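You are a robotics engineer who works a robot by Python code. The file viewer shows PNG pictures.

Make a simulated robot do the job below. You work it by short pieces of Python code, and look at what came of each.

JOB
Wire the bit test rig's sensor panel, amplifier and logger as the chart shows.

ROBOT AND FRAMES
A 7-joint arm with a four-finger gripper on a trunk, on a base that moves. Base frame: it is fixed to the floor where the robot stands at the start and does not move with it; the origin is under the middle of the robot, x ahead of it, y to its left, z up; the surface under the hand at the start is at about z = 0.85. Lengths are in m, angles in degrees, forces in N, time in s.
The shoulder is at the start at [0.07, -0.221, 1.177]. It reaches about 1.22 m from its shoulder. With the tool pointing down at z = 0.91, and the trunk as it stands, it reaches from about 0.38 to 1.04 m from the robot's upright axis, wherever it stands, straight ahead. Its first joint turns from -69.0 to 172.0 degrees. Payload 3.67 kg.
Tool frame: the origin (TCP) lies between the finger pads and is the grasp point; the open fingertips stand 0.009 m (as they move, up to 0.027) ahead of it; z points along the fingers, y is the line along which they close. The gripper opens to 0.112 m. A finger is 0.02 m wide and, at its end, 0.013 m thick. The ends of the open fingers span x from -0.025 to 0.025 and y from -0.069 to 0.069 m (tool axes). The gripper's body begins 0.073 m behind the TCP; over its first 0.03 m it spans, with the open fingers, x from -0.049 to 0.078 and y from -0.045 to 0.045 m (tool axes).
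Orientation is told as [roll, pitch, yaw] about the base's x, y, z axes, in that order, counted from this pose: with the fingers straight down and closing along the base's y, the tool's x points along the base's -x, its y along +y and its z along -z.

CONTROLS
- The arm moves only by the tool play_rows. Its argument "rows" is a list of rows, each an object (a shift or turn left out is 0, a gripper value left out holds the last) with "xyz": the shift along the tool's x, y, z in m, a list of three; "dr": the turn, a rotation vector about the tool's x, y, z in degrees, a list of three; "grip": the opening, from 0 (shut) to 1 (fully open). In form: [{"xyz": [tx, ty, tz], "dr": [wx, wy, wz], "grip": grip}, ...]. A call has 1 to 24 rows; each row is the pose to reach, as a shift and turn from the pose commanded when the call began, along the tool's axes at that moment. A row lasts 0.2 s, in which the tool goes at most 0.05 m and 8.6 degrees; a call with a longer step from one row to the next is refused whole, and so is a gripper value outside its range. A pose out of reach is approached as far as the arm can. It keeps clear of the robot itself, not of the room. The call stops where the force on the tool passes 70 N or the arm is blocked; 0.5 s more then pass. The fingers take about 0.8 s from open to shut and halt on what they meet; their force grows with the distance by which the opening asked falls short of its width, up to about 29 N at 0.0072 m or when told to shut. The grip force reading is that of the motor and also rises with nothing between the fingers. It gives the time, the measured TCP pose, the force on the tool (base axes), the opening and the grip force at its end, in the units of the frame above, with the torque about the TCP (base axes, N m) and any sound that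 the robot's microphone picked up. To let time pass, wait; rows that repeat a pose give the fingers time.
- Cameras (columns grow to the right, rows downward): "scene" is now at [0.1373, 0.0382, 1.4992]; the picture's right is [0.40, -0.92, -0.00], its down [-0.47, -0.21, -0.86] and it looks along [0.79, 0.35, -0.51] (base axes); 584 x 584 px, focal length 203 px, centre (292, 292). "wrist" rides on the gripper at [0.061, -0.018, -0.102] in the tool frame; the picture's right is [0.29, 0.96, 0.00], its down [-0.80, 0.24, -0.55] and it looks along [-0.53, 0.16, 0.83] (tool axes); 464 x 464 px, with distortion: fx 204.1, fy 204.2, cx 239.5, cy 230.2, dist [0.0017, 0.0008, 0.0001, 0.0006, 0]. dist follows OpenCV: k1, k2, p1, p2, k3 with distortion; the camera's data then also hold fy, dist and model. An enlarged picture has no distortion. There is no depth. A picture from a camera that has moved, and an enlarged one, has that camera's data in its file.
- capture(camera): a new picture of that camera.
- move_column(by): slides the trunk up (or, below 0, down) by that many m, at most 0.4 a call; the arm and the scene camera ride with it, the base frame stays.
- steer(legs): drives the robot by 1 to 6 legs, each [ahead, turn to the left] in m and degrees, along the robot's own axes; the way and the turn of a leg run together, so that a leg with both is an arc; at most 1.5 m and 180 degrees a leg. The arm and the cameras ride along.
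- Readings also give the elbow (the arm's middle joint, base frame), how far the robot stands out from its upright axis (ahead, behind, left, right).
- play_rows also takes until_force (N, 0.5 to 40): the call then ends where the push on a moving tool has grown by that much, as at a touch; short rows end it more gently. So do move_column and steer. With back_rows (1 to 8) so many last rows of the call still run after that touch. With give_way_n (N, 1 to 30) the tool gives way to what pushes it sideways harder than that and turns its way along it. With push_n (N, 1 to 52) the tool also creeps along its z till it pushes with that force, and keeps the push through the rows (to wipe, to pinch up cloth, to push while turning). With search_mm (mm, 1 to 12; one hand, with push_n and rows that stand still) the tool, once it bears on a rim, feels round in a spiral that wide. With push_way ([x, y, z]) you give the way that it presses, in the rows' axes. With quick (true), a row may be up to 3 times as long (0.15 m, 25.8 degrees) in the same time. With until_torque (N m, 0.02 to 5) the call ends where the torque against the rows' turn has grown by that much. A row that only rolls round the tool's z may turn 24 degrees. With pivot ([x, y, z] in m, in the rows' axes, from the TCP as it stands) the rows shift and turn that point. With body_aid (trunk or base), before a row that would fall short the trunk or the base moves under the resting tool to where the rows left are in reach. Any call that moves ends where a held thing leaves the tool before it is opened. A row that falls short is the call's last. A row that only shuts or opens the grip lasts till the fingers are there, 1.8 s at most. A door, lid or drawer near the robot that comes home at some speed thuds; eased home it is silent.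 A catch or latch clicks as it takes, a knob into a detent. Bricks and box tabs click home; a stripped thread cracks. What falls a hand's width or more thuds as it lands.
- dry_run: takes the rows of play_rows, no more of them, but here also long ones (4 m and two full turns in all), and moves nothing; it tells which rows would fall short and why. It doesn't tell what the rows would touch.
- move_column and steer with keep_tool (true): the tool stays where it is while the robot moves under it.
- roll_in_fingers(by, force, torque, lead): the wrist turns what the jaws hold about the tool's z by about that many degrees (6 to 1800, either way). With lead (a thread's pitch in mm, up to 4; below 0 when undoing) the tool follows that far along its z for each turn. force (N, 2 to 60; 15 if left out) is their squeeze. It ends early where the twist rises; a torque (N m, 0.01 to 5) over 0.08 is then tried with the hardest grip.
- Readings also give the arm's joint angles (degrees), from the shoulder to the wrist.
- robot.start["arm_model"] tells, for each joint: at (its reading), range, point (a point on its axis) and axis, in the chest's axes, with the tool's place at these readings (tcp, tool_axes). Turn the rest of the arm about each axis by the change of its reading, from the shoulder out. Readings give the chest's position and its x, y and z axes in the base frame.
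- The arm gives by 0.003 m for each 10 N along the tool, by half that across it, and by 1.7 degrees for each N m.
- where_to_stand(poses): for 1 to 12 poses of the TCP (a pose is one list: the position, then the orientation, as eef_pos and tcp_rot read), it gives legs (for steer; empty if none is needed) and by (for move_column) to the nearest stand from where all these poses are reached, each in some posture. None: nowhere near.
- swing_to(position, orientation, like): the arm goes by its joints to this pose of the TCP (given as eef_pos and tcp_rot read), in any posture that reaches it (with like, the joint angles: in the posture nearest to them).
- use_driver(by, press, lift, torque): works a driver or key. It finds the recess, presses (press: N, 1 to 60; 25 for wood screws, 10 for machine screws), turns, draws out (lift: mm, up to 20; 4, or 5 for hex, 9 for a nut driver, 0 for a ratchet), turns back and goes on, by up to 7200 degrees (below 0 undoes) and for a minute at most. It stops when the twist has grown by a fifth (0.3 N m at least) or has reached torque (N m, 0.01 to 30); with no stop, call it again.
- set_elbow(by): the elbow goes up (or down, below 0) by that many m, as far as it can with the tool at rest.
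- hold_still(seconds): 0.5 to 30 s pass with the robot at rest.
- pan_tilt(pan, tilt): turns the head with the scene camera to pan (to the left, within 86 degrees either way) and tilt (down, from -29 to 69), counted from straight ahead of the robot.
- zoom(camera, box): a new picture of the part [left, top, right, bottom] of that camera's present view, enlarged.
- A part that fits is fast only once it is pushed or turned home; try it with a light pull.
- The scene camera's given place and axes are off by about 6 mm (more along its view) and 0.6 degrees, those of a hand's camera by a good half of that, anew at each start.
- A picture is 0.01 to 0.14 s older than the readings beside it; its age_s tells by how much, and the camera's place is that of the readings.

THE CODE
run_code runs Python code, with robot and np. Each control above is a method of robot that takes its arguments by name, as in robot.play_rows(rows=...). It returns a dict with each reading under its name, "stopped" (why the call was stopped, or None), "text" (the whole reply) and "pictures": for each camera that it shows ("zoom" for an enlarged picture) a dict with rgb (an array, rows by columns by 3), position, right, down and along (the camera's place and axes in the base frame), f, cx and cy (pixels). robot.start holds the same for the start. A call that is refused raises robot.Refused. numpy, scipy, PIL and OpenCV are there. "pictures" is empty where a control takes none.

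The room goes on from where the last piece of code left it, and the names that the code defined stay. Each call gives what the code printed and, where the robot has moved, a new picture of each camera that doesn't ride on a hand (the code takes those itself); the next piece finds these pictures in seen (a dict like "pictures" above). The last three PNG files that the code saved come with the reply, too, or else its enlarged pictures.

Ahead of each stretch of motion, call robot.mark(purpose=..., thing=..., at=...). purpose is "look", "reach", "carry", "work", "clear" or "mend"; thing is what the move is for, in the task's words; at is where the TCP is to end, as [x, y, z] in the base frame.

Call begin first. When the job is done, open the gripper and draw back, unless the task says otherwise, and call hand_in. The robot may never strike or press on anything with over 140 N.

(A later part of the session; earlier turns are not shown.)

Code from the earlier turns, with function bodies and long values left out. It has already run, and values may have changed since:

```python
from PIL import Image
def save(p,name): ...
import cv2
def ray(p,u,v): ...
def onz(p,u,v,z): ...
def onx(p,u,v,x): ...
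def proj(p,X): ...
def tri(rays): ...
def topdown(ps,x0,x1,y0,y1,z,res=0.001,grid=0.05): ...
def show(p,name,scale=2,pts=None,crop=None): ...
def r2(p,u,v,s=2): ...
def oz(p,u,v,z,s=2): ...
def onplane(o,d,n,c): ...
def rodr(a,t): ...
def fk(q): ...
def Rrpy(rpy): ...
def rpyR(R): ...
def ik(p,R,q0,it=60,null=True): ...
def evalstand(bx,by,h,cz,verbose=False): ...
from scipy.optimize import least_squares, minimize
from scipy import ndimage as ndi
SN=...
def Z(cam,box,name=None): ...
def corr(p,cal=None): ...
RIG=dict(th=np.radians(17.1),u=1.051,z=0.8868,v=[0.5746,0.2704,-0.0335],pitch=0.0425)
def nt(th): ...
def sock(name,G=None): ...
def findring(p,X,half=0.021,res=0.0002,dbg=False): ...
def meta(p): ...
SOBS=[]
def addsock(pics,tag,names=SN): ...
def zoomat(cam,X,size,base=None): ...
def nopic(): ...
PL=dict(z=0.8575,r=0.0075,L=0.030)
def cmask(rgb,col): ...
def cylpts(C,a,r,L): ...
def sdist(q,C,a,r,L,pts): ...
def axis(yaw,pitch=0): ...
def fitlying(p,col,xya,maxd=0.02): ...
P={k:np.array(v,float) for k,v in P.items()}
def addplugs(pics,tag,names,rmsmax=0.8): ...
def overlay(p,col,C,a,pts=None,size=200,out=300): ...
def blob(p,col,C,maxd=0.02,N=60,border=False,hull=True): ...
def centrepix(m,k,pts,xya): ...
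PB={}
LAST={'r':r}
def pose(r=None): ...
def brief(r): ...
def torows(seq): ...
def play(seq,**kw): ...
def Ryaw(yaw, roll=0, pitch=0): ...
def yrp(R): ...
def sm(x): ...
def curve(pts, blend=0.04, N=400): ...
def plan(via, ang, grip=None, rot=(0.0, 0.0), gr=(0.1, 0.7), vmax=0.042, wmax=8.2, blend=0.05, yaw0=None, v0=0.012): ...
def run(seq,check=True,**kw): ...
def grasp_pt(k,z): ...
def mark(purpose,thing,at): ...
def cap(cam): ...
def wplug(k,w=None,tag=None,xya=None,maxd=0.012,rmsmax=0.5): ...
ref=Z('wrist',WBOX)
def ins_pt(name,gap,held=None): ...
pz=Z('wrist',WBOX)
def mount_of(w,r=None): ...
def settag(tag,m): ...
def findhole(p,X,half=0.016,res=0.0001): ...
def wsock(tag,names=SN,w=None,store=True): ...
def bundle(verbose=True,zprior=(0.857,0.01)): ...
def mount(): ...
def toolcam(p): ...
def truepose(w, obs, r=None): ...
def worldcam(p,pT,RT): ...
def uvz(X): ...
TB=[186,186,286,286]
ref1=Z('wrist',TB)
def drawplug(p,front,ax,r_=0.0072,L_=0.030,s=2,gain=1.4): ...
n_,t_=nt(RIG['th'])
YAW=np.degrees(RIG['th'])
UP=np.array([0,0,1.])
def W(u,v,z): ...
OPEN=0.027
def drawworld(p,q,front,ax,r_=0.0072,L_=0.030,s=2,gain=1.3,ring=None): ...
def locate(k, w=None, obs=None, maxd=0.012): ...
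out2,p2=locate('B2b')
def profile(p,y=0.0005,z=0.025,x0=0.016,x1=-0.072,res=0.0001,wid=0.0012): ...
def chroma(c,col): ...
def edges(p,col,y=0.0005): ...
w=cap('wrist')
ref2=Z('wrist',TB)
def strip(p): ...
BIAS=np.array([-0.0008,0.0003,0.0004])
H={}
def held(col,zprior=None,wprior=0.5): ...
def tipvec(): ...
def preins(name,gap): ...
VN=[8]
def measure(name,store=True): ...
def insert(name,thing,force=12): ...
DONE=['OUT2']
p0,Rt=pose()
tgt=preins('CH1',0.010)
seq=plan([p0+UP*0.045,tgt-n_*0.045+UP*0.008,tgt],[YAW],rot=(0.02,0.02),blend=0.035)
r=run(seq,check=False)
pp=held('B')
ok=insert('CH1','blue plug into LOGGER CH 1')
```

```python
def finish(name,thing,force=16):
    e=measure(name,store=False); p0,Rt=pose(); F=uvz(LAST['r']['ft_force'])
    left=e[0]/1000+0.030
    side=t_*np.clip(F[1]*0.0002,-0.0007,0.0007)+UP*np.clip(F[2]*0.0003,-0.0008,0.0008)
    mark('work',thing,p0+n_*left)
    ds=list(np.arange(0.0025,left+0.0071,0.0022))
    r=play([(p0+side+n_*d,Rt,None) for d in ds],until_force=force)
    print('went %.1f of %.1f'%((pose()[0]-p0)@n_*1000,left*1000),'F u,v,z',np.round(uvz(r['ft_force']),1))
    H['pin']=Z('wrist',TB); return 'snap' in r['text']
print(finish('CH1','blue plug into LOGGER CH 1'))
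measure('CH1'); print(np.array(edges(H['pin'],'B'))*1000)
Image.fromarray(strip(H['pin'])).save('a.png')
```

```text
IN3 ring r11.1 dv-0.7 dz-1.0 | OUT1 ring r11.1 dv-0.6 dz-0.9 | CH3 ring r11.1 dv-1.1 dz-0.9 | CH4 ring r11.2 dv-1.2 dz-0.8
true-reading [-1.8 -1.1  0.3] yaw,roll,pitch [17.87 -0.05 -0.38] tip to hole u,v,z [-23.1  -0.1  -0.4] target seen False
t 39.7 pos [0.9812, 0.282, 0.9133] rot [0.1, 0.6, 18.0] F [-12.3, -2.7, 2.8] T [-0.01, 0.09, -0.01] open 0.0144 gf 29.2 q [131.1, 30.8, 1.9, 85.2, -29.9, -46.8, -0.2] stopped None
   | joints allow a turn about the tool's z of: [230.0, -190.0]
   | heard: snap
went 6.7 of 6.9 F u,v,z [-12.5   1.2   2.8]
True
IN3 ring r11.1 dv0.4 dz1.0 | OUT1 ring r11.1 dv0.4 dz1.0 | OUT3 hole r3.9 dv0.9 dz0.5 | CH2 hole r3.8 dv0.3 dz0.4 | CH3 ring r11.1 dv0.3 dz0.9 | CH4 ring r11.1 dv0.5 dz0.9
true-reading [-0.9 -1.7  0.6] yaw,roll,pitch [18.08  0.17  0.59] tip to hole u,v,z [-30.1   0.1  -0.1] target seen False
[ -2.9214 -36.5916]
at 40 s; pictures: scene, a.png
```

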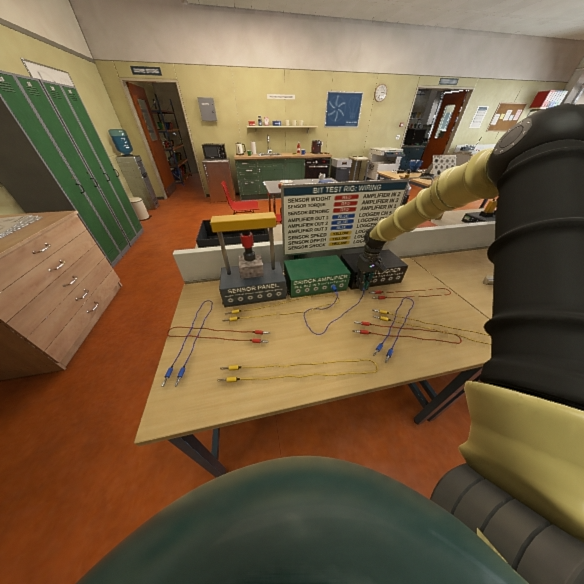

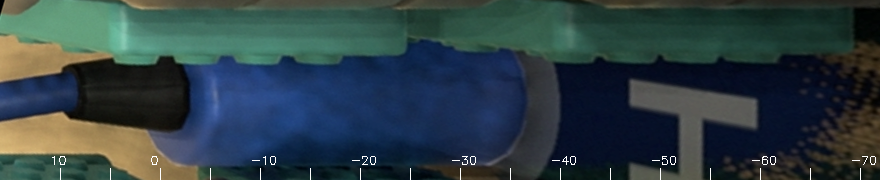

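```python
DONE.append('CH1')
ZIN=0.0232; XF=-0.0315
def gpose(k,roll=0):
    R=Ryaw(P[k][2],roll); return np.r_[P[k][:2],PL['z']]-R@np.array([XF+0.015,0,ZIN]),R
def release(thing,lag):
    # ease the push, open, and leave the commanded pose where the hand is
    p0,Rt=pose(); mark('clear',thing,p0-n_*0.012+UP*0.025)
    seq=[(p0-n_*lag,Rt,None)] if lag>0.0015 else []
    seq+=[(p0-n_*lag,Rt,OPEN)]
    return play(seq)
def hover(k,thing,roll=0,yaw=None,h=0.03,via=None,rise=0.028,back=0.012,zmid=0.06,rot0=0.04,check=False):
    p0,Rt=pose(); g,R=gpose(k,roll); up=-R[:,2]
    mark('reach',thing,g)
    if via is None:
        a=p0+UP*rise-n_*back; d=g-p0; d[2]=0; Ld=np.linalg.norm(d)
        via=[a+UP*0.008,g+up*(h+0.03)-d/Ld*min(0.03,Ld/3)]
    seq=plan(via+[g+up*h],[P[k][2] if yaw is None else yaw,roll],rot=(rot0,0.008),blend=0.03); print(len(seq),'rows')
    return run(seq,check=check)
def locate(k,w=None,maxd=0.012):
    w=w or cap('wrist'); p0,Rt=pose(); xya=P[k]; X=np.r_[xya[:2],PL['z']]
    q=corr(w); zc=(X-q['position'])@q['along']
    p=zoomat('wrist',X+axis(xya[2])*0.008,max(78,0.085*204/zc),w)
    b=blob(p,k[0],X,maxd,N=100,hull=True)
    if b is None: print(k,'not found'); p['ov']=p['rgb']; return None,p
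    q=worldcam(p,p0,Rt); C=onz(q,*b[1],PL['z'])
    e=proj(q,np.array([C-axis(xya[2])*0.015,C+axis(xya[2])*0.015])); s_=(b[0]-e[0])@(e[1]-e[0])/((e[1]-e[0])@(e[1]-e[0])); pts=b[0][s_>0.12]
    s=least_squares(lambda x: sdist(q,np.array([x[0]/1000,x[1]/1000,PL['z']]),axis(x[2]),PL['r'],PL['L'],pts),[C[0]*1000,C[1]*1000,xya[2]],loss='soft_l1',f_scale=0.25)
    out=np.array([s.x[0]/1000,s.x[1]/1000,s.x[2]]); print(k,out,'shift mm',np.round((out-xya)[:2]*1000,1),'dyaw',round(out[2]-xya[2],1),'median res',round(np.median(np.abs(s.fun)),2))
    p['ov']=drawworld(p,q,np.r_[out[:2],PL['z']]+axis(out[2])*0.015,axis(out[2]),r_=PL['r'],s=1,gain=1.1)
    return out,p
for k in PB:
    if k in P: P[k][:2]=PB[k]
w=cap('wrist'); P['R3a'][:2]-=BIAS[:2]
print(uvz(np.r_[P['R3a'][:2],0]),P['R3a'])
release('blue plug in LOGGER CH 1',0.005)
p0,Rt=pose(); g,R=gpose('R3a',-4)
r=hover('R3a','red lead, first plug',roll=-4,via=[p0+UP*0.035-n_*0.018,W(0.985,-0.11,0.945)])
out,p=locate('R3a'); w=cap('wrist')
s=zoomat('scene',pose()[0],98)
Image.fromarray(np.hstack([w['rgb'],p['ov'],cv2.resize(s['rgb'],(464,464),interpolation=cv2.INTER_AREA)])).save('a.png')
```

```text
[ 1.0001 -0.119   0.    ] [  0.9879   0.1962 100.9394]
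t 41.1 pos [0.9799, 0.2802, 0.9133] rot [0.1, 0.1, 18.1] F [0.2, -0.1, -0.5] T [0.01, -0.03, -0.03] open 0.0277 gf 0.0 q [131.6, 30.8, 1.5, 86.1, -30.1, -45.8, 0.0] stopped None
   | joints allow a turn about the tool's z of: [230.0, -190.0]
13 rows
t 44.2 pos [0.9879, 0.1811, 0.9089] rot [-4.0, 0.0, 101.2] F [0.2, 0.3, -0.2] T [0.04, -0.01, 0.01] open 0.0277 gf 0.0 q [133.2, 49.3, 11.4, 85.2, -54.0, -51.1, -76.8] stopped None
   | joints allow a turn about the tool's z of: [320.0, -100.0]
R3a [  0.9891   0.1985 101.6888] shift mm [1.3 2.3] dyaw 0.7 median res 0.14
at 44 s; pictures: scene, a.png
```

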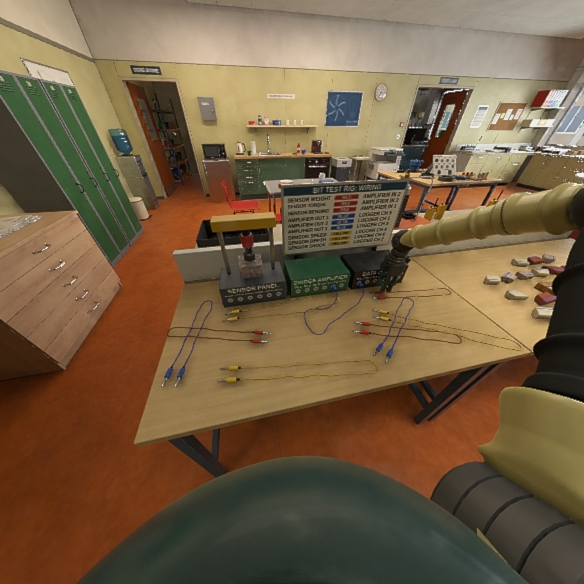

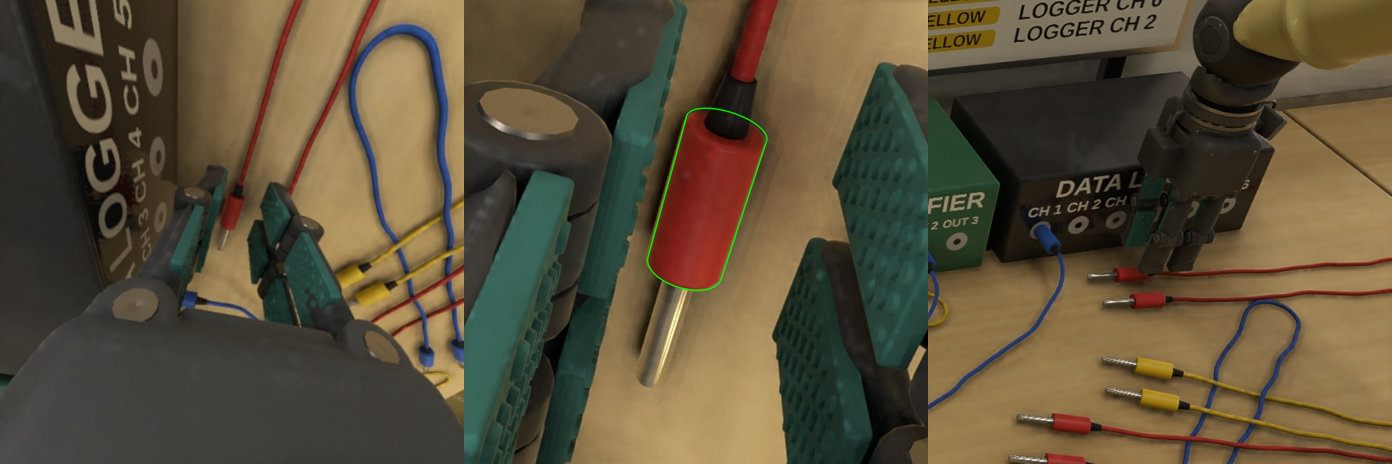

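```python
def brief(r):
    print('t',r['clock'],'uvz',np.round(uvz(r['eef_pos']),4),'yrp',np.round(yrp(Rrpy(r['tcp_rot'])),1),'Fuvz',np.round(uvz(r['ft_force']),1),'open',r['opening'],'gf',r['gripper_force'],'q',np.round(r['joint angles']).astype(int),'elbow',np.round(uvz(r['elbow']),2),'| STOP '+r['stopped'][:60] if r['stopped'] else '')
    known=('clock','eef_pos','tcp_rot','ft_force','ft_torque','opening','gripper_force','joint angles','elbow','trunk travel','robot x, y','stands out','chest ','head pan','joints allow','mean force','stopped in')
    for l in r['text'].split('\n'):
        if not l.startswith(known): print('   |',l)
def take(k,thing,roll=0,yaw=None):
    g,R=gpose(k,roll); up=-R[:,2]; mark('reach',thing,g); p0,Rt=pose(); a0=yrp(Rt)[0]
    yw=P[k][2]+360*round((a0-P[k][2])/360)
    seq=plan([g+up*0.014,g],[yw,roll],rot=(0,0.012),vmax=0.02,v0=0.006)
    r=play(seq)
    if r['stopped'] or np.linalg.norm(r['ft_force'])>4: print('CONTACT on the way down'); return False
    p=Z('wrist',TB); e=np.array(edges(p,k[0]))*1000; print('before closing',np.round(e,2))
    z1=r['eef_pos'][2]
    if not -40.5<e[1]<-35.3: print('plug off along its axis'); H['p']=p; return False
    r=robot.play_rows(rows=[{'grip':0.0}]); LAST['r']=r; brief(r)
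    H['p0']=held(k[0],((z1+r['eef_pos'][2])/2-0.8550)/np.cos(np.radians(roll)))
    return 0.012<r['opening']<0.0165
def carry(name,thing,via,yaw0=None,rot=(0.02,0.03),vmax=0.04,blend=0.05,check=False):
    tgt=preins(name,0.010); mark('carry',thing,tgt+n_*0.04)
    seq=plan(list(via)+[tgt],[YAW],rot=rot,blend=blend,yaw0=yaw0,vmax=vmax); print(len(seq),'rows')
    r=run(seq,check=check)
    if r['stopped']: return None
    pp=held(H['col']); e=measure(name)
    Image.fromarray(np.vstack([np.hstack([H['w']['rgb'],pp['rgb']])[:,:920],np.pad(np.vstack([strip(H['p0']),strip(pp)]),((0,0),(0,40),(0,0)))[:,:920]])).save('a.png')
    return e
def sv(name): return uvz(sock(name))[1]
P['R3a']=out
ok=take('R3a','red lead, first plug',roll=-4); print(ok)
if ok:
    p0,Rt=pose()
    e=carry('IN1','red lead to AMPLIFIER IN 1',[p0+UP*0.065-n_*0.015,W(0.945,0.0,0.955),W(0.935,sv('IN1')-0.07,0.95),W(0.935,sv('IN1'),0.915)])
```

```text
t 45.1 uvz [ 0.9986 -0.1353  0.8805] yrp [101.7  -4.   -0. ] Fuvz [0.2 0.6 0.5] open 0.0277 gf 0.0 q [130  49  13  84 -54 -49 -77] elbow [ 0.58 -0.14  1.37] 
before closing [ -5.08 -38.93]
t 45.6 uvz [ 0.999  -0.1336  0.8799] yrp [101.7  -4.   -0. ] Fuvz [-0.2  0.4 -0.3] open 0.0149 gf 29.2 q [130  49  12  84 -54 -49 -77] elbow [ 0.59 -0.15  1.37] 
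held: edges [ -4.48 -38.25] z picture 24.6 prior 25.3 -> z 25.0 front -32.6
True
15 rows
t 49.2 uvz [0.9766 0.2619 0.9111] yrp [17.9 -0.3 -0.1] Fuvz [ 0.  -0.9 -1. ] open 0.0149 gf 28.4 q [134   9   9 102 -24 -35  21] elbow [0.68 0.17 1.51] 
held: edges [ -4.55 -38.39] z picture 24.4 prior 25.3 -> z 24.8 front -32.7
TORQUE ring r11.1 dv1.5 dz-2.3 | BENDING ring r11.2 dv1.4 dz-2.2 | SPEED ring r11.2 dv1.2 dz-2.1 | DEPTH hole r3.8 dv1.4 dz-2.5 | IN1 hole r3.8 dv0.2 dz-2.4 | IN3 ring r11.2 dv-0.4 dz-2.1 | OUT1 ring r11.2 dv-0.6 dz-2.0
true-reading [-0.5 -0.7  1. ] yaw,roll,pitch [17.84 -0.09 -0.01] tip to hole u,v,z [10.9  2.5  1.2] target seen True
at 49 s; pictures: scene, a.png
```

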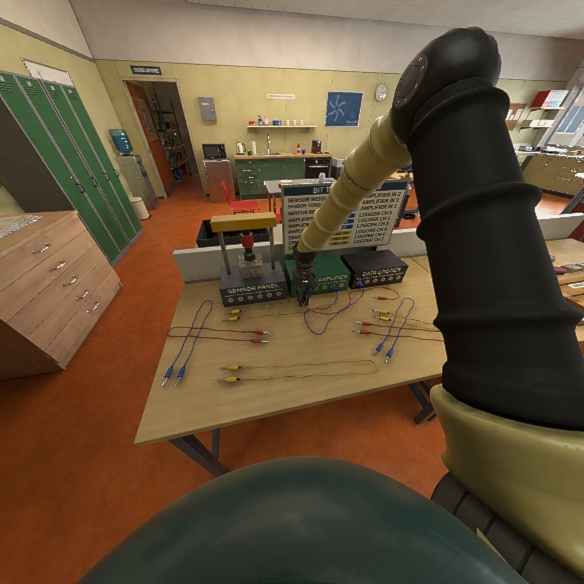

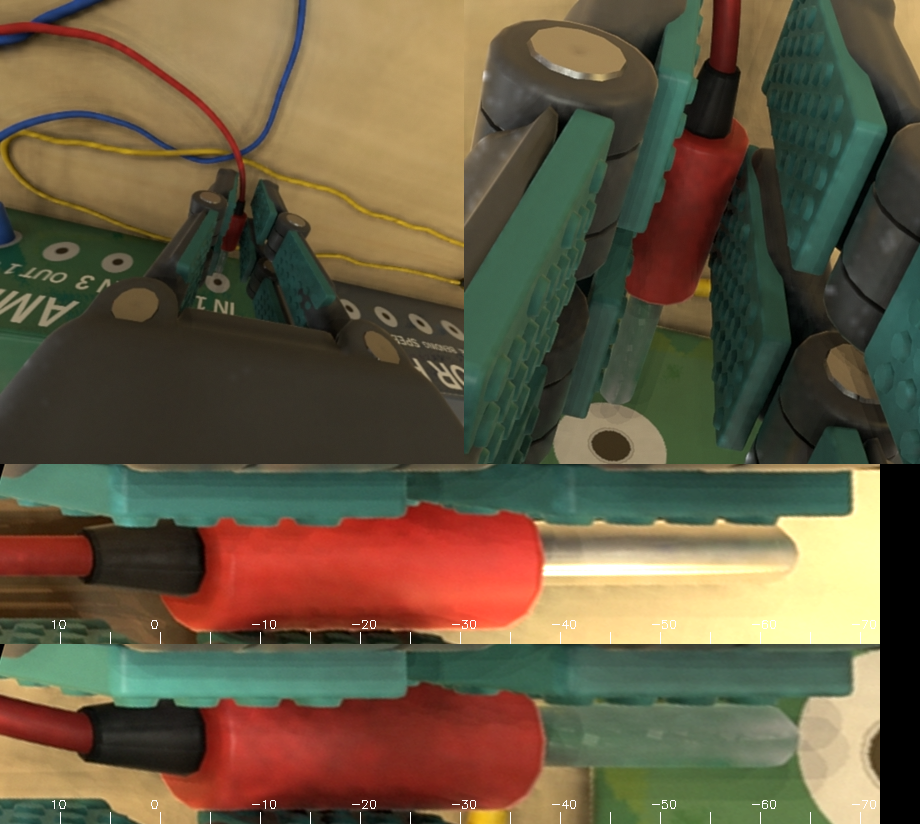

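```python
def insert(name,thing,force=20):
    p0,Rt=pose(); pT,RT=H['pT'],H['RT']
    Rq=Ryaw(YAW)@RT.T@Rt
    base=p0+(sock(name)-Ryaw(YAW)@tipvec()-pT)      # tip's end in the face
    gap=(base-p0)@n_
    mark('work',thing,base+n_*0.030)
    ds=[d for d in (-0.016,-0.011,-0.0065,-0.0025) if d>-gap+0.0025]+[0.001,0.0045,0.009,0.0135,0.018,0.0225,0.0265,0.030,0.033,0.036]
    r=play([(base+n_*d,Rq,None) for d in ds],until_force=force)
    depth=(pose()[0]-base)@n_; H['lag']=0.0 if r['stopped'] else max(0.0,0.036-depth-0.0008)
    p=Z('wrist',TB); H['pin']=p; e=np.array(edges(p,H['col']))*1000
    print('depth %.1f lag %.1f'%(depth*1000,H['lag']*1000),'edges',np.round(e,2),'were',np.round(H['e'],2))
    ok='snap' in r['text'] and depth>0.0275
    if ok: DONE.append(name)
    return ok
ok=insert('IN1','red plug into AMPLIFIER IN 1'); print(ok)
def sceneloc(k,maxd=0.02,guess=None):
    xya=P[k] if guess is None else np.array(guess,float)
    p=zoomat('scene',np.r_[xya[:2],PL['z']],98); b=blob(p,k[0],np.r_[xya[:2],PL['z']],maxd,N=80)
    if b is None: print(k,'not found in scene'); p['ov']=cv2.resize(p['rgb'],(464,464)); return None,p
    q=corr(p); C=onz(q,*b[1],0.857)
    s=least_squares(lambda x: sdist(q,np.array([x[0]/1000,x[1]/1000,0.857]),axis(x[2]),0.0069+x[3]/1000,0.0295+2*x[3]/1000,b[0]),[C[0]*1000,C[1]*1000,xya[2],0],loss='soft_l1',f_scale=0.4)
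    out=np.array([s.x[0]/1000-BIAS[0],s.x[1]/1000-BIAS[1],s.x[2]]); print(k,'scene',out,'uv',np.round(uvz(np.r_[out[:2],0])[:2],3),'shift',np.round((out-xya)[:2]*1000,1),'rms',round(float(np.sqrt(np.mean(s.fun**2))),2))
    im=p['rgb'].copy(); C=np.array([s.x[0]/1000,s.x[1]/1000,0.857]); a=axis(s.x[2])
    for pts in (cylpts(C,a,0.0073,0.03),cylpts(C+a*0.03,a,0.003,0.03)):
        cv2.polylines(im,[cv2.convexHull((proj(q,pts)*16).astype(np.int32))],True,(0,255,0),1,cv2.LINE_AA,4)
    p['ov']=im[60:524,60:524]; return out,p
out,ps=sceneloc('R3b',0.05)
Image.fromarray(np.hstack([H['pin']['rgb'],ps['ov']])).save('a.png')
```

```text
t 51.8 uvz [1.0187 0.2647 0.914 ] yrp [18.  -0.5  0.4] Fuvz [-14.3  -2.7   0.5] open 0.0149 gf 29.1 q [130  10  11  94 -24 -40  20] elbow [0.7  0.17 1.48] 
   | heard: snap
depth 31.3 lag 3.9 edges [ -4.49 -38.27] were [ -4.55 -38.39]
True
R3b scene [ 0.9454  0.188  88.9763] uv [ 0.957 -0.114] shift [-2.9 -0.3] rms 0.44
at 52 s; pictures: scene, a.png
```

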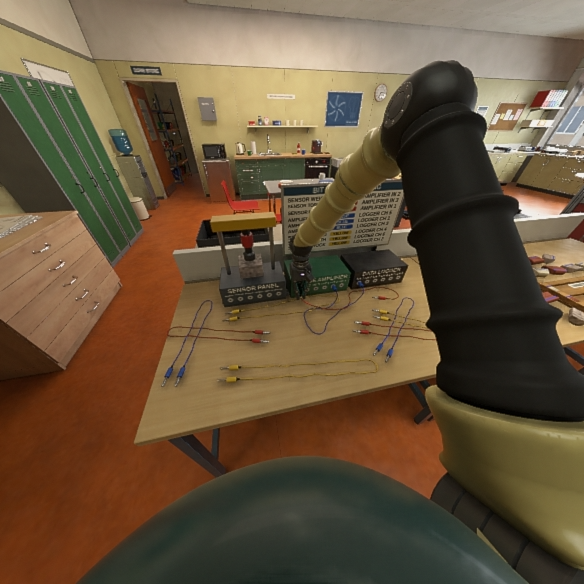

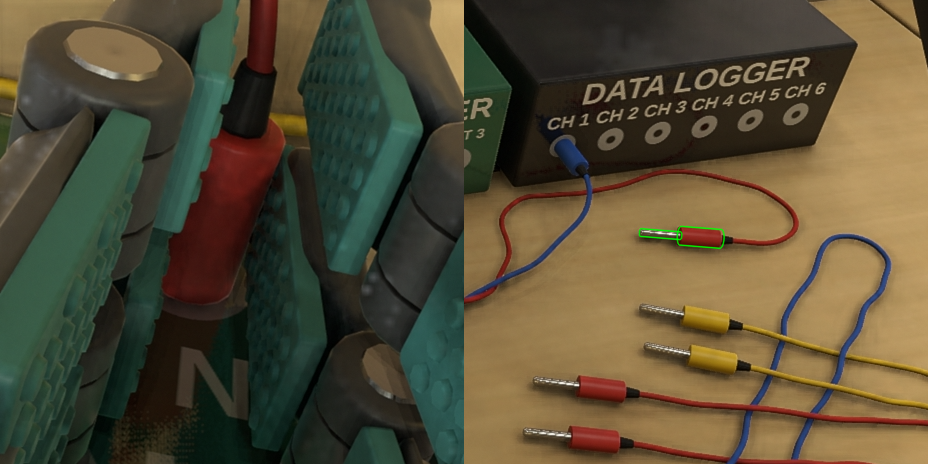

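```python
P['R3b']=out
def look3(k,name='a.png'):
    out,p=locate(k); w=cap('wrist'); s=zoomat('scene',pose()[0]-UP*0.02,98)
    Image.fromarray(np.hstack([w['rgb'],p['ov'],s['rgb'][60:524,60:524]])).save(name); return out
release('red plug in AMPLIFIER IN 1',H['lag'])
p0,Rt=pose(); g,R=gpose('R3b')
r=hover('R3b','red lead, second plug',via=[p0+UP*0.04-n_*0.025,g+UP*0.075+t_*0.04])
out=look3('R3b')
```

```text
t 52.7 uvz [1.0205 0.266  0.9121] yrp [18.  0.  0.] Fuvz [-0.2  0.5 -0.1] open 0.0276 gf 0.1 q [131  10  11  95 -24 -39  20] elbow [0.7  0.17 1.48] 
14 rows
t 55.9 uvz [ 0.9516 -0.1315  0.9117] yrp [89.1 -0.   0.2] Fuvz [0.8 0.8 0.4] open 0.0276 gf 0.0 q [137  50   8  90 -54 -53 -64] elbow [ 0.56 -0.15  1.4 ] 
R3b [ 0.9461  0.1888 88.7308] shift mm [0.7 0.8] dyaw -0.2 median res 0.08
at 56 s; pictures: scene, a.png
```

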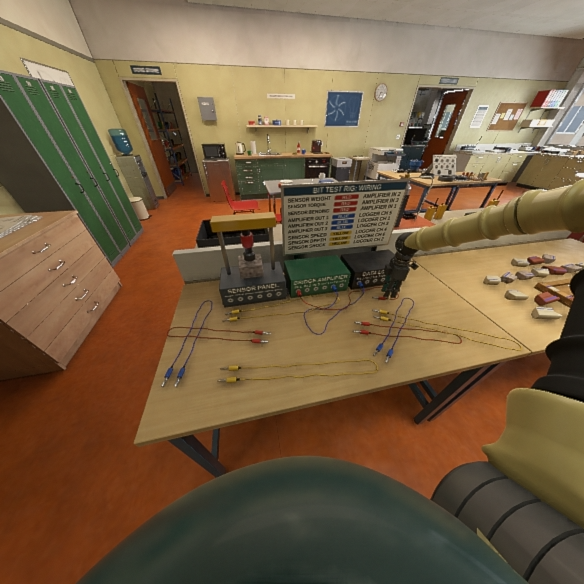

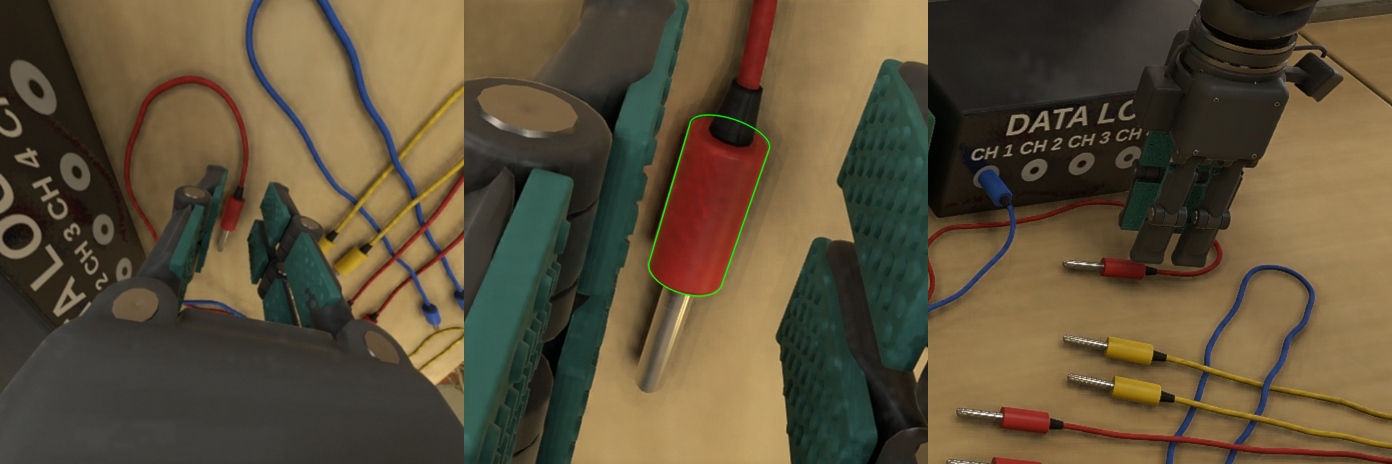

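```python
ZIN=0.0224
P['R3b']=out
ok=take('R3b','red lead, second plug'); print(ok)
if ok:
    p0,Rt=pose(); v=sv('BENDING')
    e=carry('BENDING','red lead to SENSOR BENDING',[p0+UP*0.065-n_*0.005,W(0.93,0.1,0.955),W(0.93,v-0.07,0.95),W(0.935,v,0.916)])
```

```text
t 57.0 uvz [ 0.9536 -0.1274  0.8778] yrp [88.7  0.1 -0.2] Fuvz [ 0.5 -0.3  0.9] open 0.0276 gf 0.1 q [134  50   8  89 -54 -51 -64] elbow [ 0.57 -0.15  1.39] 
before closing [ -4.97 -39.13]
t 57.6 uvz [ 0.9541 -0.1294  0.8772] yrp [88.7  0.1 -0.3] Fuvz [-0.1 -0.4 -0.6] open 0.0146 gf 29.2 q [134  50   8  89 -54 -51 -64] elbow [ 0.57 -0.15  1.39] 
held: edges [ -5.26 -39.67] z picture 22.6 prior 22.5 -> z 22.5 front -32.2
True
20 rows
t 62.5 uvz [0.9782 0.4804 0.9092] yrp [18.3 -0.5  0. ] Fuvz [-0.1  0.  -0.4] open 0.0146 gf 28.7 q [131  -6  20  95 -19 -38  34] elbow [0.7  0.32 1.49] 
held: edges [ -5.3  -39.77] z picture 22.4 prior 22.5 -> z 22.5 front -32.2
BENDING hole r3.8 dv-0.3 dz-2.3 | DEPTH ring r11.2 dv-1.0 dz-2.1 | SHOCK ring r11.2 dv-1.2 dz-2.1
true-reading [-1.   0.4  0.2] yaw,roll,pitch [18.18 -0.37 -0.13] tip to hole u,v,z [ 9.9 -1.4  1.4] target seen True
at 63 s; pictures: scene, a.png
```

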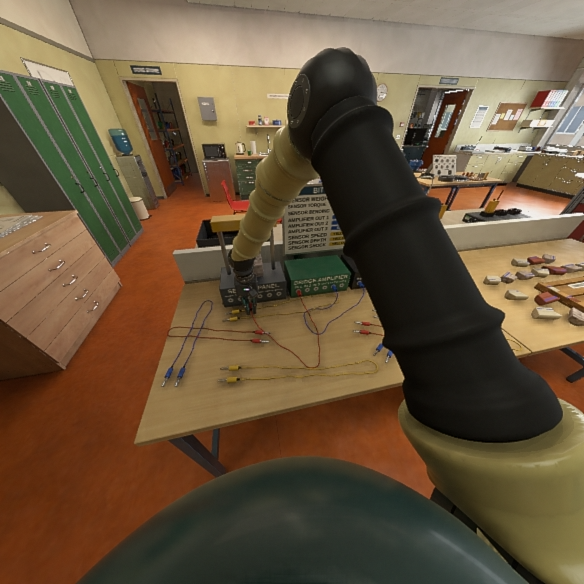

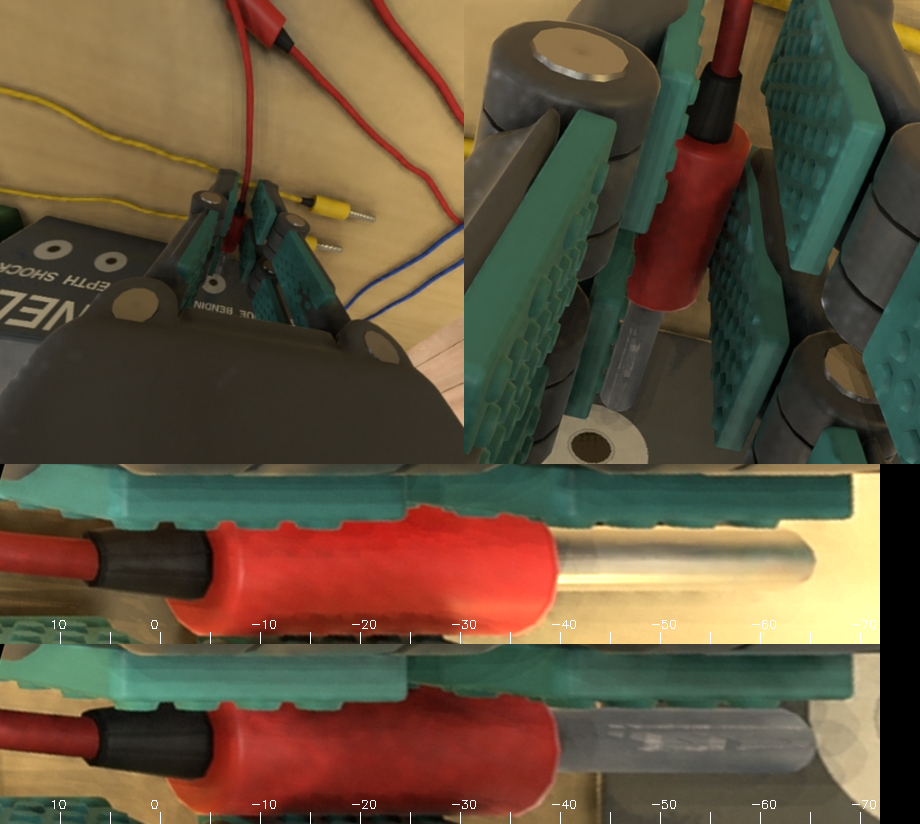

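```python
ok=insert('BENDING','red plug into SENSOR BENDING'); print(ok)
def topuv(name='b.png',u0=0.56,u1=1.08,v0=-0.4,v1=0.9,res=0.001):
    sb=cap('scene'); ps=[]
    for u in np.arange(u0+0.1,u1,0.17):
        for v in np.arange(v0+0.1,v1,0.19): ps.append(zoomat('scene',W(u,v,0.855),98,sb))
    us=np.arange(u1,u0,-res); vs=np.arange(v1,v0,-res); G=us[:,None,None]*n_+vs[None,:,None]*t_+UP*0.855
    out=np.zeros((len(us),len(vs),3),np.uint8); best=np.full(out.shape[:2],1e9)
    for p in [sb]+ps:
        uv=proj(corr(p),G).astype(np.float32); d=np.abs(uv-292).max(-1)+(1000 if p is sb else 0); ok=(np.abs(uv-291.5).max(-1)<290)&(d<best)
        out[ok]=cv2.remap(p['rgb'],uv[...,0],uv[...,1],cv2.INTER_CUBIC)[ok]; best[ok]=d[ok]
    for u in np.arange(0.6,u1,0.1):
        r_=int(round((u1-u)/res)); cv2.line(out,(0,r_),(12,r_),(255,255,255),1); cv2.putText(out,'%.1f'%u,(14,r_+4),0,0.45,(255,255,255),1)
    for v in np.arange(np.ceil(v0*10)/10,v1,0.1):
        c=int(round((v1-v)/res)); cv2.line(out,(c,len(us)-12),(c,len(us)),(255,255,255),1); cv2.putText(out,'%.1f'%v,(c-12,len(us)-15),0,0.45,(255,255,255),1)
    Image.fromarray(out).save(name)
w=cap('wrist'); pl=zoomat('scene',W(0.9,0.48,0.86),110)
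Image.fromarray(np.hstack([H['pin']['rgb'],w['rgb'],cv2.resize(pl['rgb'],(464,464),interpolation=cv2.INTER_AREA)])).save('a.png')
topuv()
```

```text
t 65.2 uvz [1.0198 0.4799 0.9101] yrp [17.8  0.   0.4] Fuvz [-15.   -1.8   4.1] open 0.0146 gf 28.3 q [128  -5  20  88 -18 -42  31] elbow [0.72 0.31 1.47] 
   | heard: snap
depth 31.7 lag 3.5 edges [ -5.26 -39.61] were [ -5.3  -39.77]
True
at 65 s; pictures: scene, a.png, b.png
```

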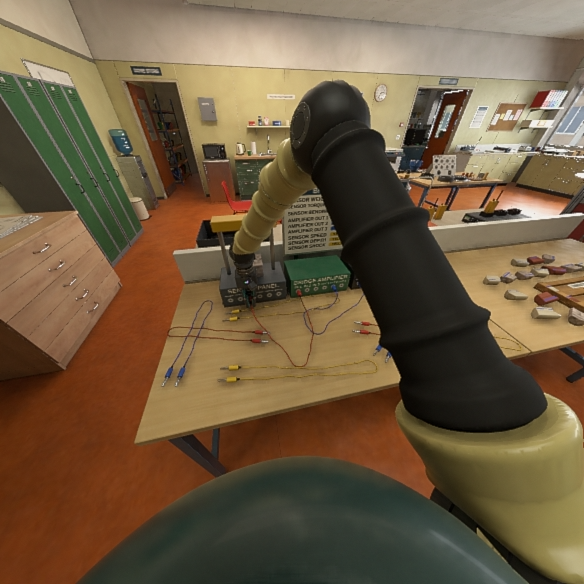

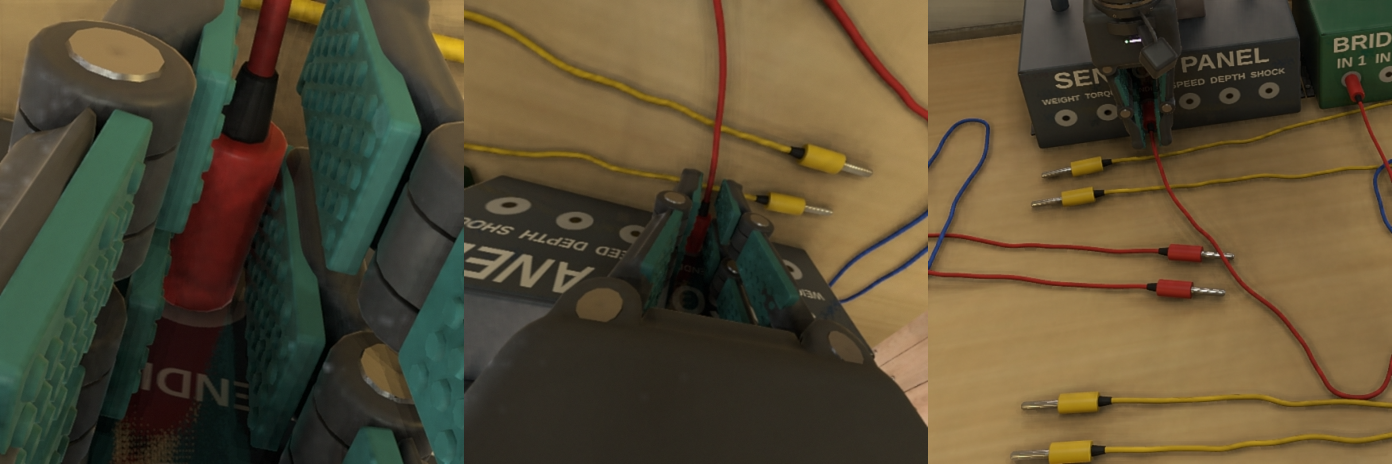

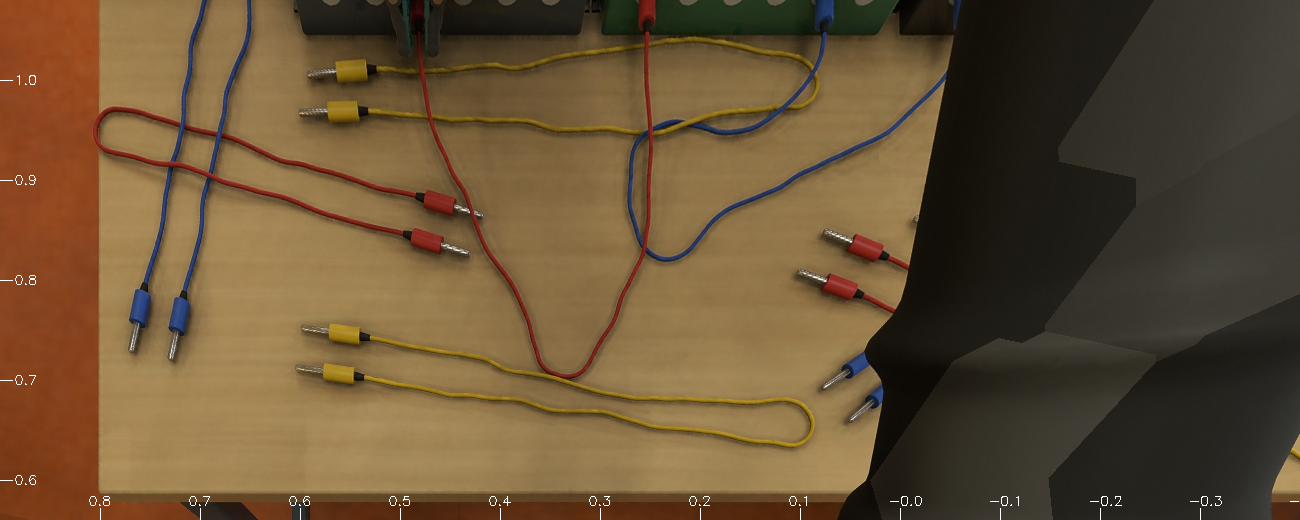

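```python
out,ps=sceneloc('Y2a'); P['Y2a']=out
release('red plug in SENSOR BENDING',H['lag'])
p0,Rt=pose(); g,R=gpose('Y2a',-7)
r=hover('Y2a','yellow lead, first plug',roll=-7,via=[p0+UP*0.04-n_*0.025,W(0.982,0.525,0.95)],h=0.032,rot0=0.03)
out=look3('Y2a')
```

```text
Y2a scene [  0.7888   0.8328 113.7191] uv [1.008 0.548] shift [ 1.3 -0.2] rms 0.48
t 65.9 uvz [1.0207 0.4797 0.9099] yrp [17.9  0.   0. ] Fuvz [0.1 0.1 0.7] open 0.0272 gf 0.1 q [128  -5  20  88 -18 -42  31] elbow [0.72 0.31 1.47] 
15 rows
t 69.4 uvz [1.001  0.5301 0.911 ] yrp [113.7  -6.8   0. ] Fuvz [-0.1 -0.4 -0.7] open 0.0272 gf 0.0 q [124   3  35  92 -51 -42 -37] elbow [0.74 0.25 1.44] 
Y2a [  0.7886   0.8333 112.9996] shift mm [-0.2  0.5] dyaw -0.7 median res 0.36
at 69 s; pictures: scene, a.png
```

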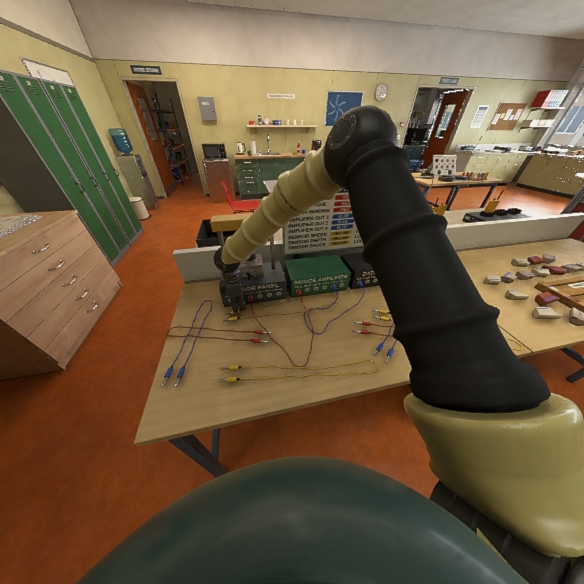

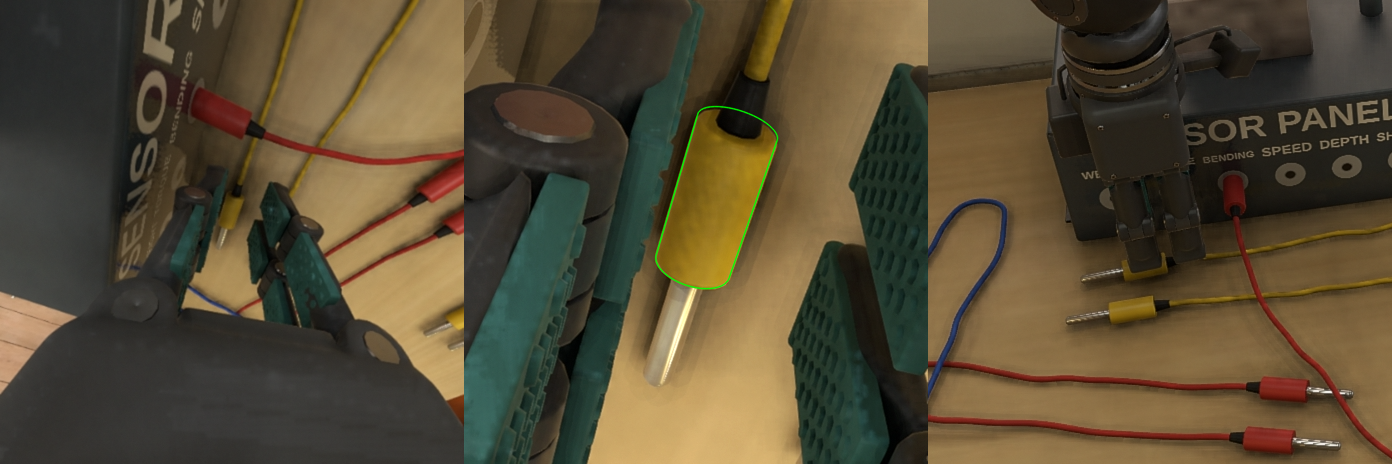

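```python
P['Y2a']=out; ZIN=0.0236
ok=take('Y2a','yellow lead, first plug',roll=-7); print(ok); ZIN=0.0226
if ok:
    p0,Rt=pose(); v=sv('SHOCK')
    e=carry('SHOCK','yellow lead to SENSOR SHOCK',[p0+UP*0.06-n_*0.02,W(0.945,0.46,0.95),W(0.94,v+0.02,0.93),W(0.95,v,0.914)],rot=(0.03,0.025),blend=0.04)
```

```text
t 70.3 uvz [1.0063 0.5312 0.8799] yrp [113.2  -7.2  -0.2] Fuvz [-0.2  1.3  1.5] open 0.0272 gf 0.0 q [122   1  34  91 -52 -40 -35] elbow [0.75 0.26 1.42] 
before closing [ -3.41 -36.89]
t 70.9 uvz [1.0062 0.531  0.8799] yrp [113.2  -7.2  -0.3] Fuvz [-1.1  0.2 -0.3] open 0.0154 gf 28.8 q [122   1  34  91 -52 -40 -36] elbow [0.75 0.26 1.42] 
held: edges [ -3.63 -37.16] z picture 25.4 prior 25.1 -> z 25.3 front -31.8
True
15 rows
t 74.4 uvz [0.979  0.3551 0.9137] yrp [17.9 -0.3 -0.1] Fuvz [-0.1  0.3  0.9] open 0.0154 gf 29.0 q [133   2  14 100 -21 -36  26] elbow [0.7  0.24 1.5 ] 
held: edges [ -3.62 -37.28] z picture 25.0 prior 25.1 -> z 25.1 front -31.7
WEIGHT ring r11.2 dv3.0 dz0.2 | TORQUE ring r11.3 dv2.5 dz0.3 | IN2 ring r11.2 dv-0.6 dz0.4
true-reading [-1.2 -0.9 -0. ] yaw,roll,pitch [17.85 -0.28 -0.12] tip to hole u,v,z [10.  -0.7 -0.3] target seen False
at 74 s; pictures: scene, a.png
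```

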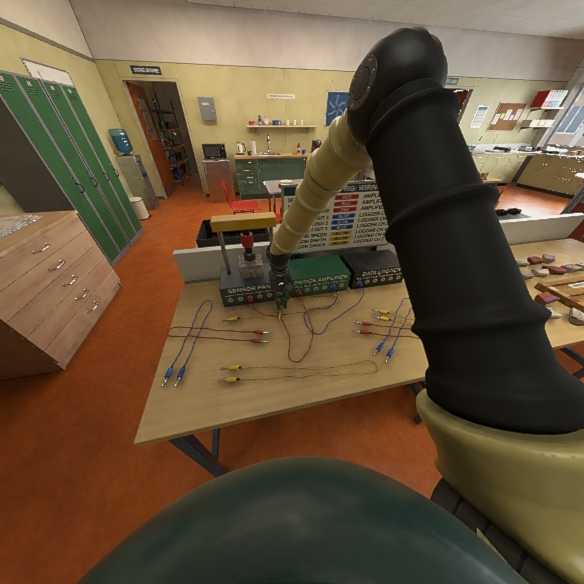

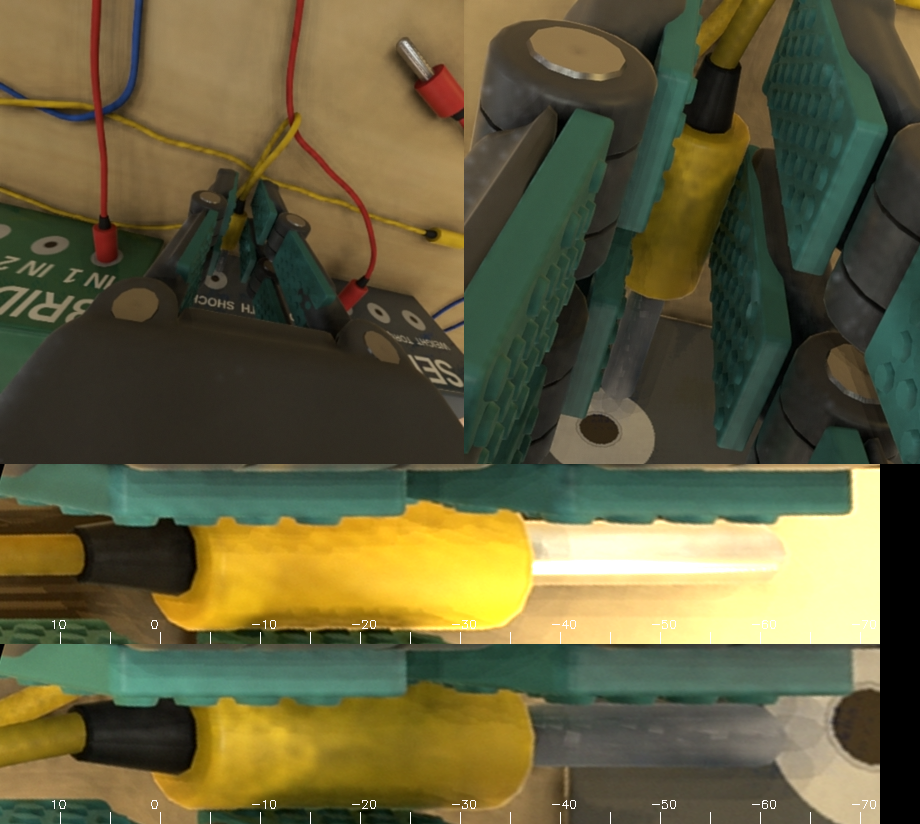

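```python
def findhole(p,X,half=0.02,res=0.0001):
    q=corr(p); n_,t_=nt(RIG['th']); s=np.arange(-half,half,res); Gd=X[None,None]-t_*s[None,:,None]-np.array([0,0,1])*s[:,None,None]
    uv=proj(q,Gd).astype(np.float32); im=cv2.remap(p['rgb'],uv[...,0],uv[...,1],cv2.INTER_LINEAR); g=cv2.GaussianBlur(im.min(2).astype(np.float32),(0,0),1.5)
    k=np.arange(-60,61)*res; rr=np.hypot(*np.meshgrid(k,k)); a=((rr>0.0042)&(rr<0.0058)).astype(np.float32); b=(rr<0.0034).astype(np.float32)
    sc=cv2.filter2D(g,-1,a/a.sum()-b/b.sum()); c0=len(s)//2; sub=sc[c0-60:c0+61,c0-60:c0+61]; i,j=np.unravel_index(sub.argmax(),sub.shape)
    if sub.max()<22: return None
    c=np.array([j+c0-60,i+c0-60],float); A=np.linspace(0,2*np.pi,60,endpoint=False); D=np.stack([np.cos(A),np.sin(A)],1); rs=np.arange(25,52,0.5)
    pts=[]
    for d in D:
        v=ndi.map_coordinates(g,[c[1]+rs*d[1],c[0]+rs*d[0]],order=1); lo,hi=v[:10].mean(),v[-8:].mean()
        if hi-lo<0.7*sub.max(): continue
        jx=np.where((v[:-1]<(lo+hi)/2)&(v[1:]>=(lo+hi)/2))[0]
        if len(jx): pts.append(c+d*(rs[jx[0]]+0.25))
    if len(pts)<36: return None
    pts=np.array(pts); f=least_squares(lambda x: np.linalg.norm(pts-x[:2],axis=1)-x[2],np.r_[c,38],loss='cauchy',f_scale=1.0)
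    if not 33<f.x[2]<43 or np.median(np.abs(f.fun))>1.2: return None
    Y=X-t_*(f.x[0]*res-half)-np.array([0,0,1])*(f.x[1]*res-half); return proj(q,Y),f.x[2]*res,Y
SOBS[:]=[o for o in SOBS if o[0]!='w%d'%VN[0]]
e=measure('SHOCK')
```

```text
WEIGHT ring r11.2 dv3.0 dz0.2 | TORQUE ring r11.3 dv2.5 dz0.3 | SHOCK hole r3.8 dv0.9 dz-0.0 | IN2 ring r11.2 dv-0.6 dz0.4
true-reading [-1. -1. -0.] yaw,roll,pitch [17.89 -0.25 -0.12] tip to hole u,v,z [ 9.9 -0.6 -0.3] target seen True
at 74 s; pictures: 318_zoom.png, 319_zoom.png, 320_zoom.png
```

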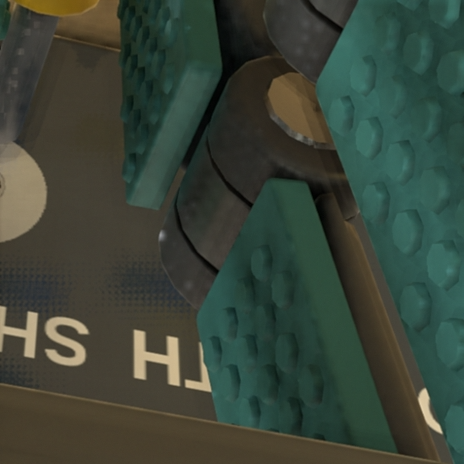

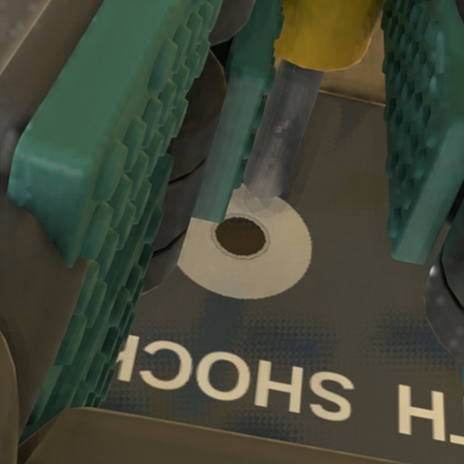

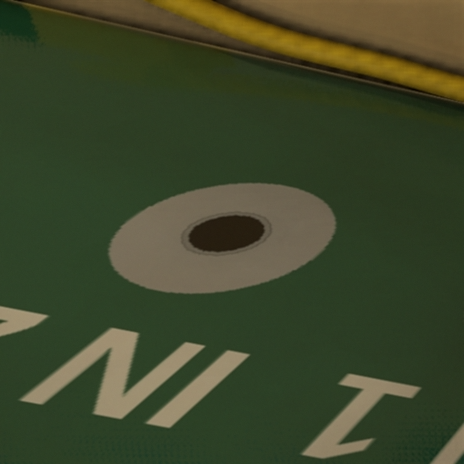

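```python
H['y']=0.0002
ok=insert('SHOCK','yellow plug into SENSOR SHOCK'); print(ok)
out,ps=sceneloc('Y2b',0.04)
w=cap('wrist'); pl=zoomat('scene',W(0.93,0.38,0.86),110)
Image.fromarray(np.hstack([H['pin']['rgb'],w['rgb'],ps['ov']])).save('a.png'); show(pl,'b.png',1.5)
```

```text
t 77.0 uvz [1.019  0.3531 0.9128] yrp [18.1  0.2  0.5] Fuvz [-18.1   1.5   2.1] open 0.0147 gf 29.4 q [129   4  15  93 -22 -40  25] elbow [0.71 0.22 1.48] 
   | heard: snap
depth 30.0 lag 5.2 edges [ -3.52 -37.12] were [ -3.62 -37.28]
True
Y2b scene [  0.7475   0.8283 110.1439] uv [0.967 0.556] shift [ 1.8 -1.6] rms 0.39
at 77 s; pictures: scene, a.png, b.png
```

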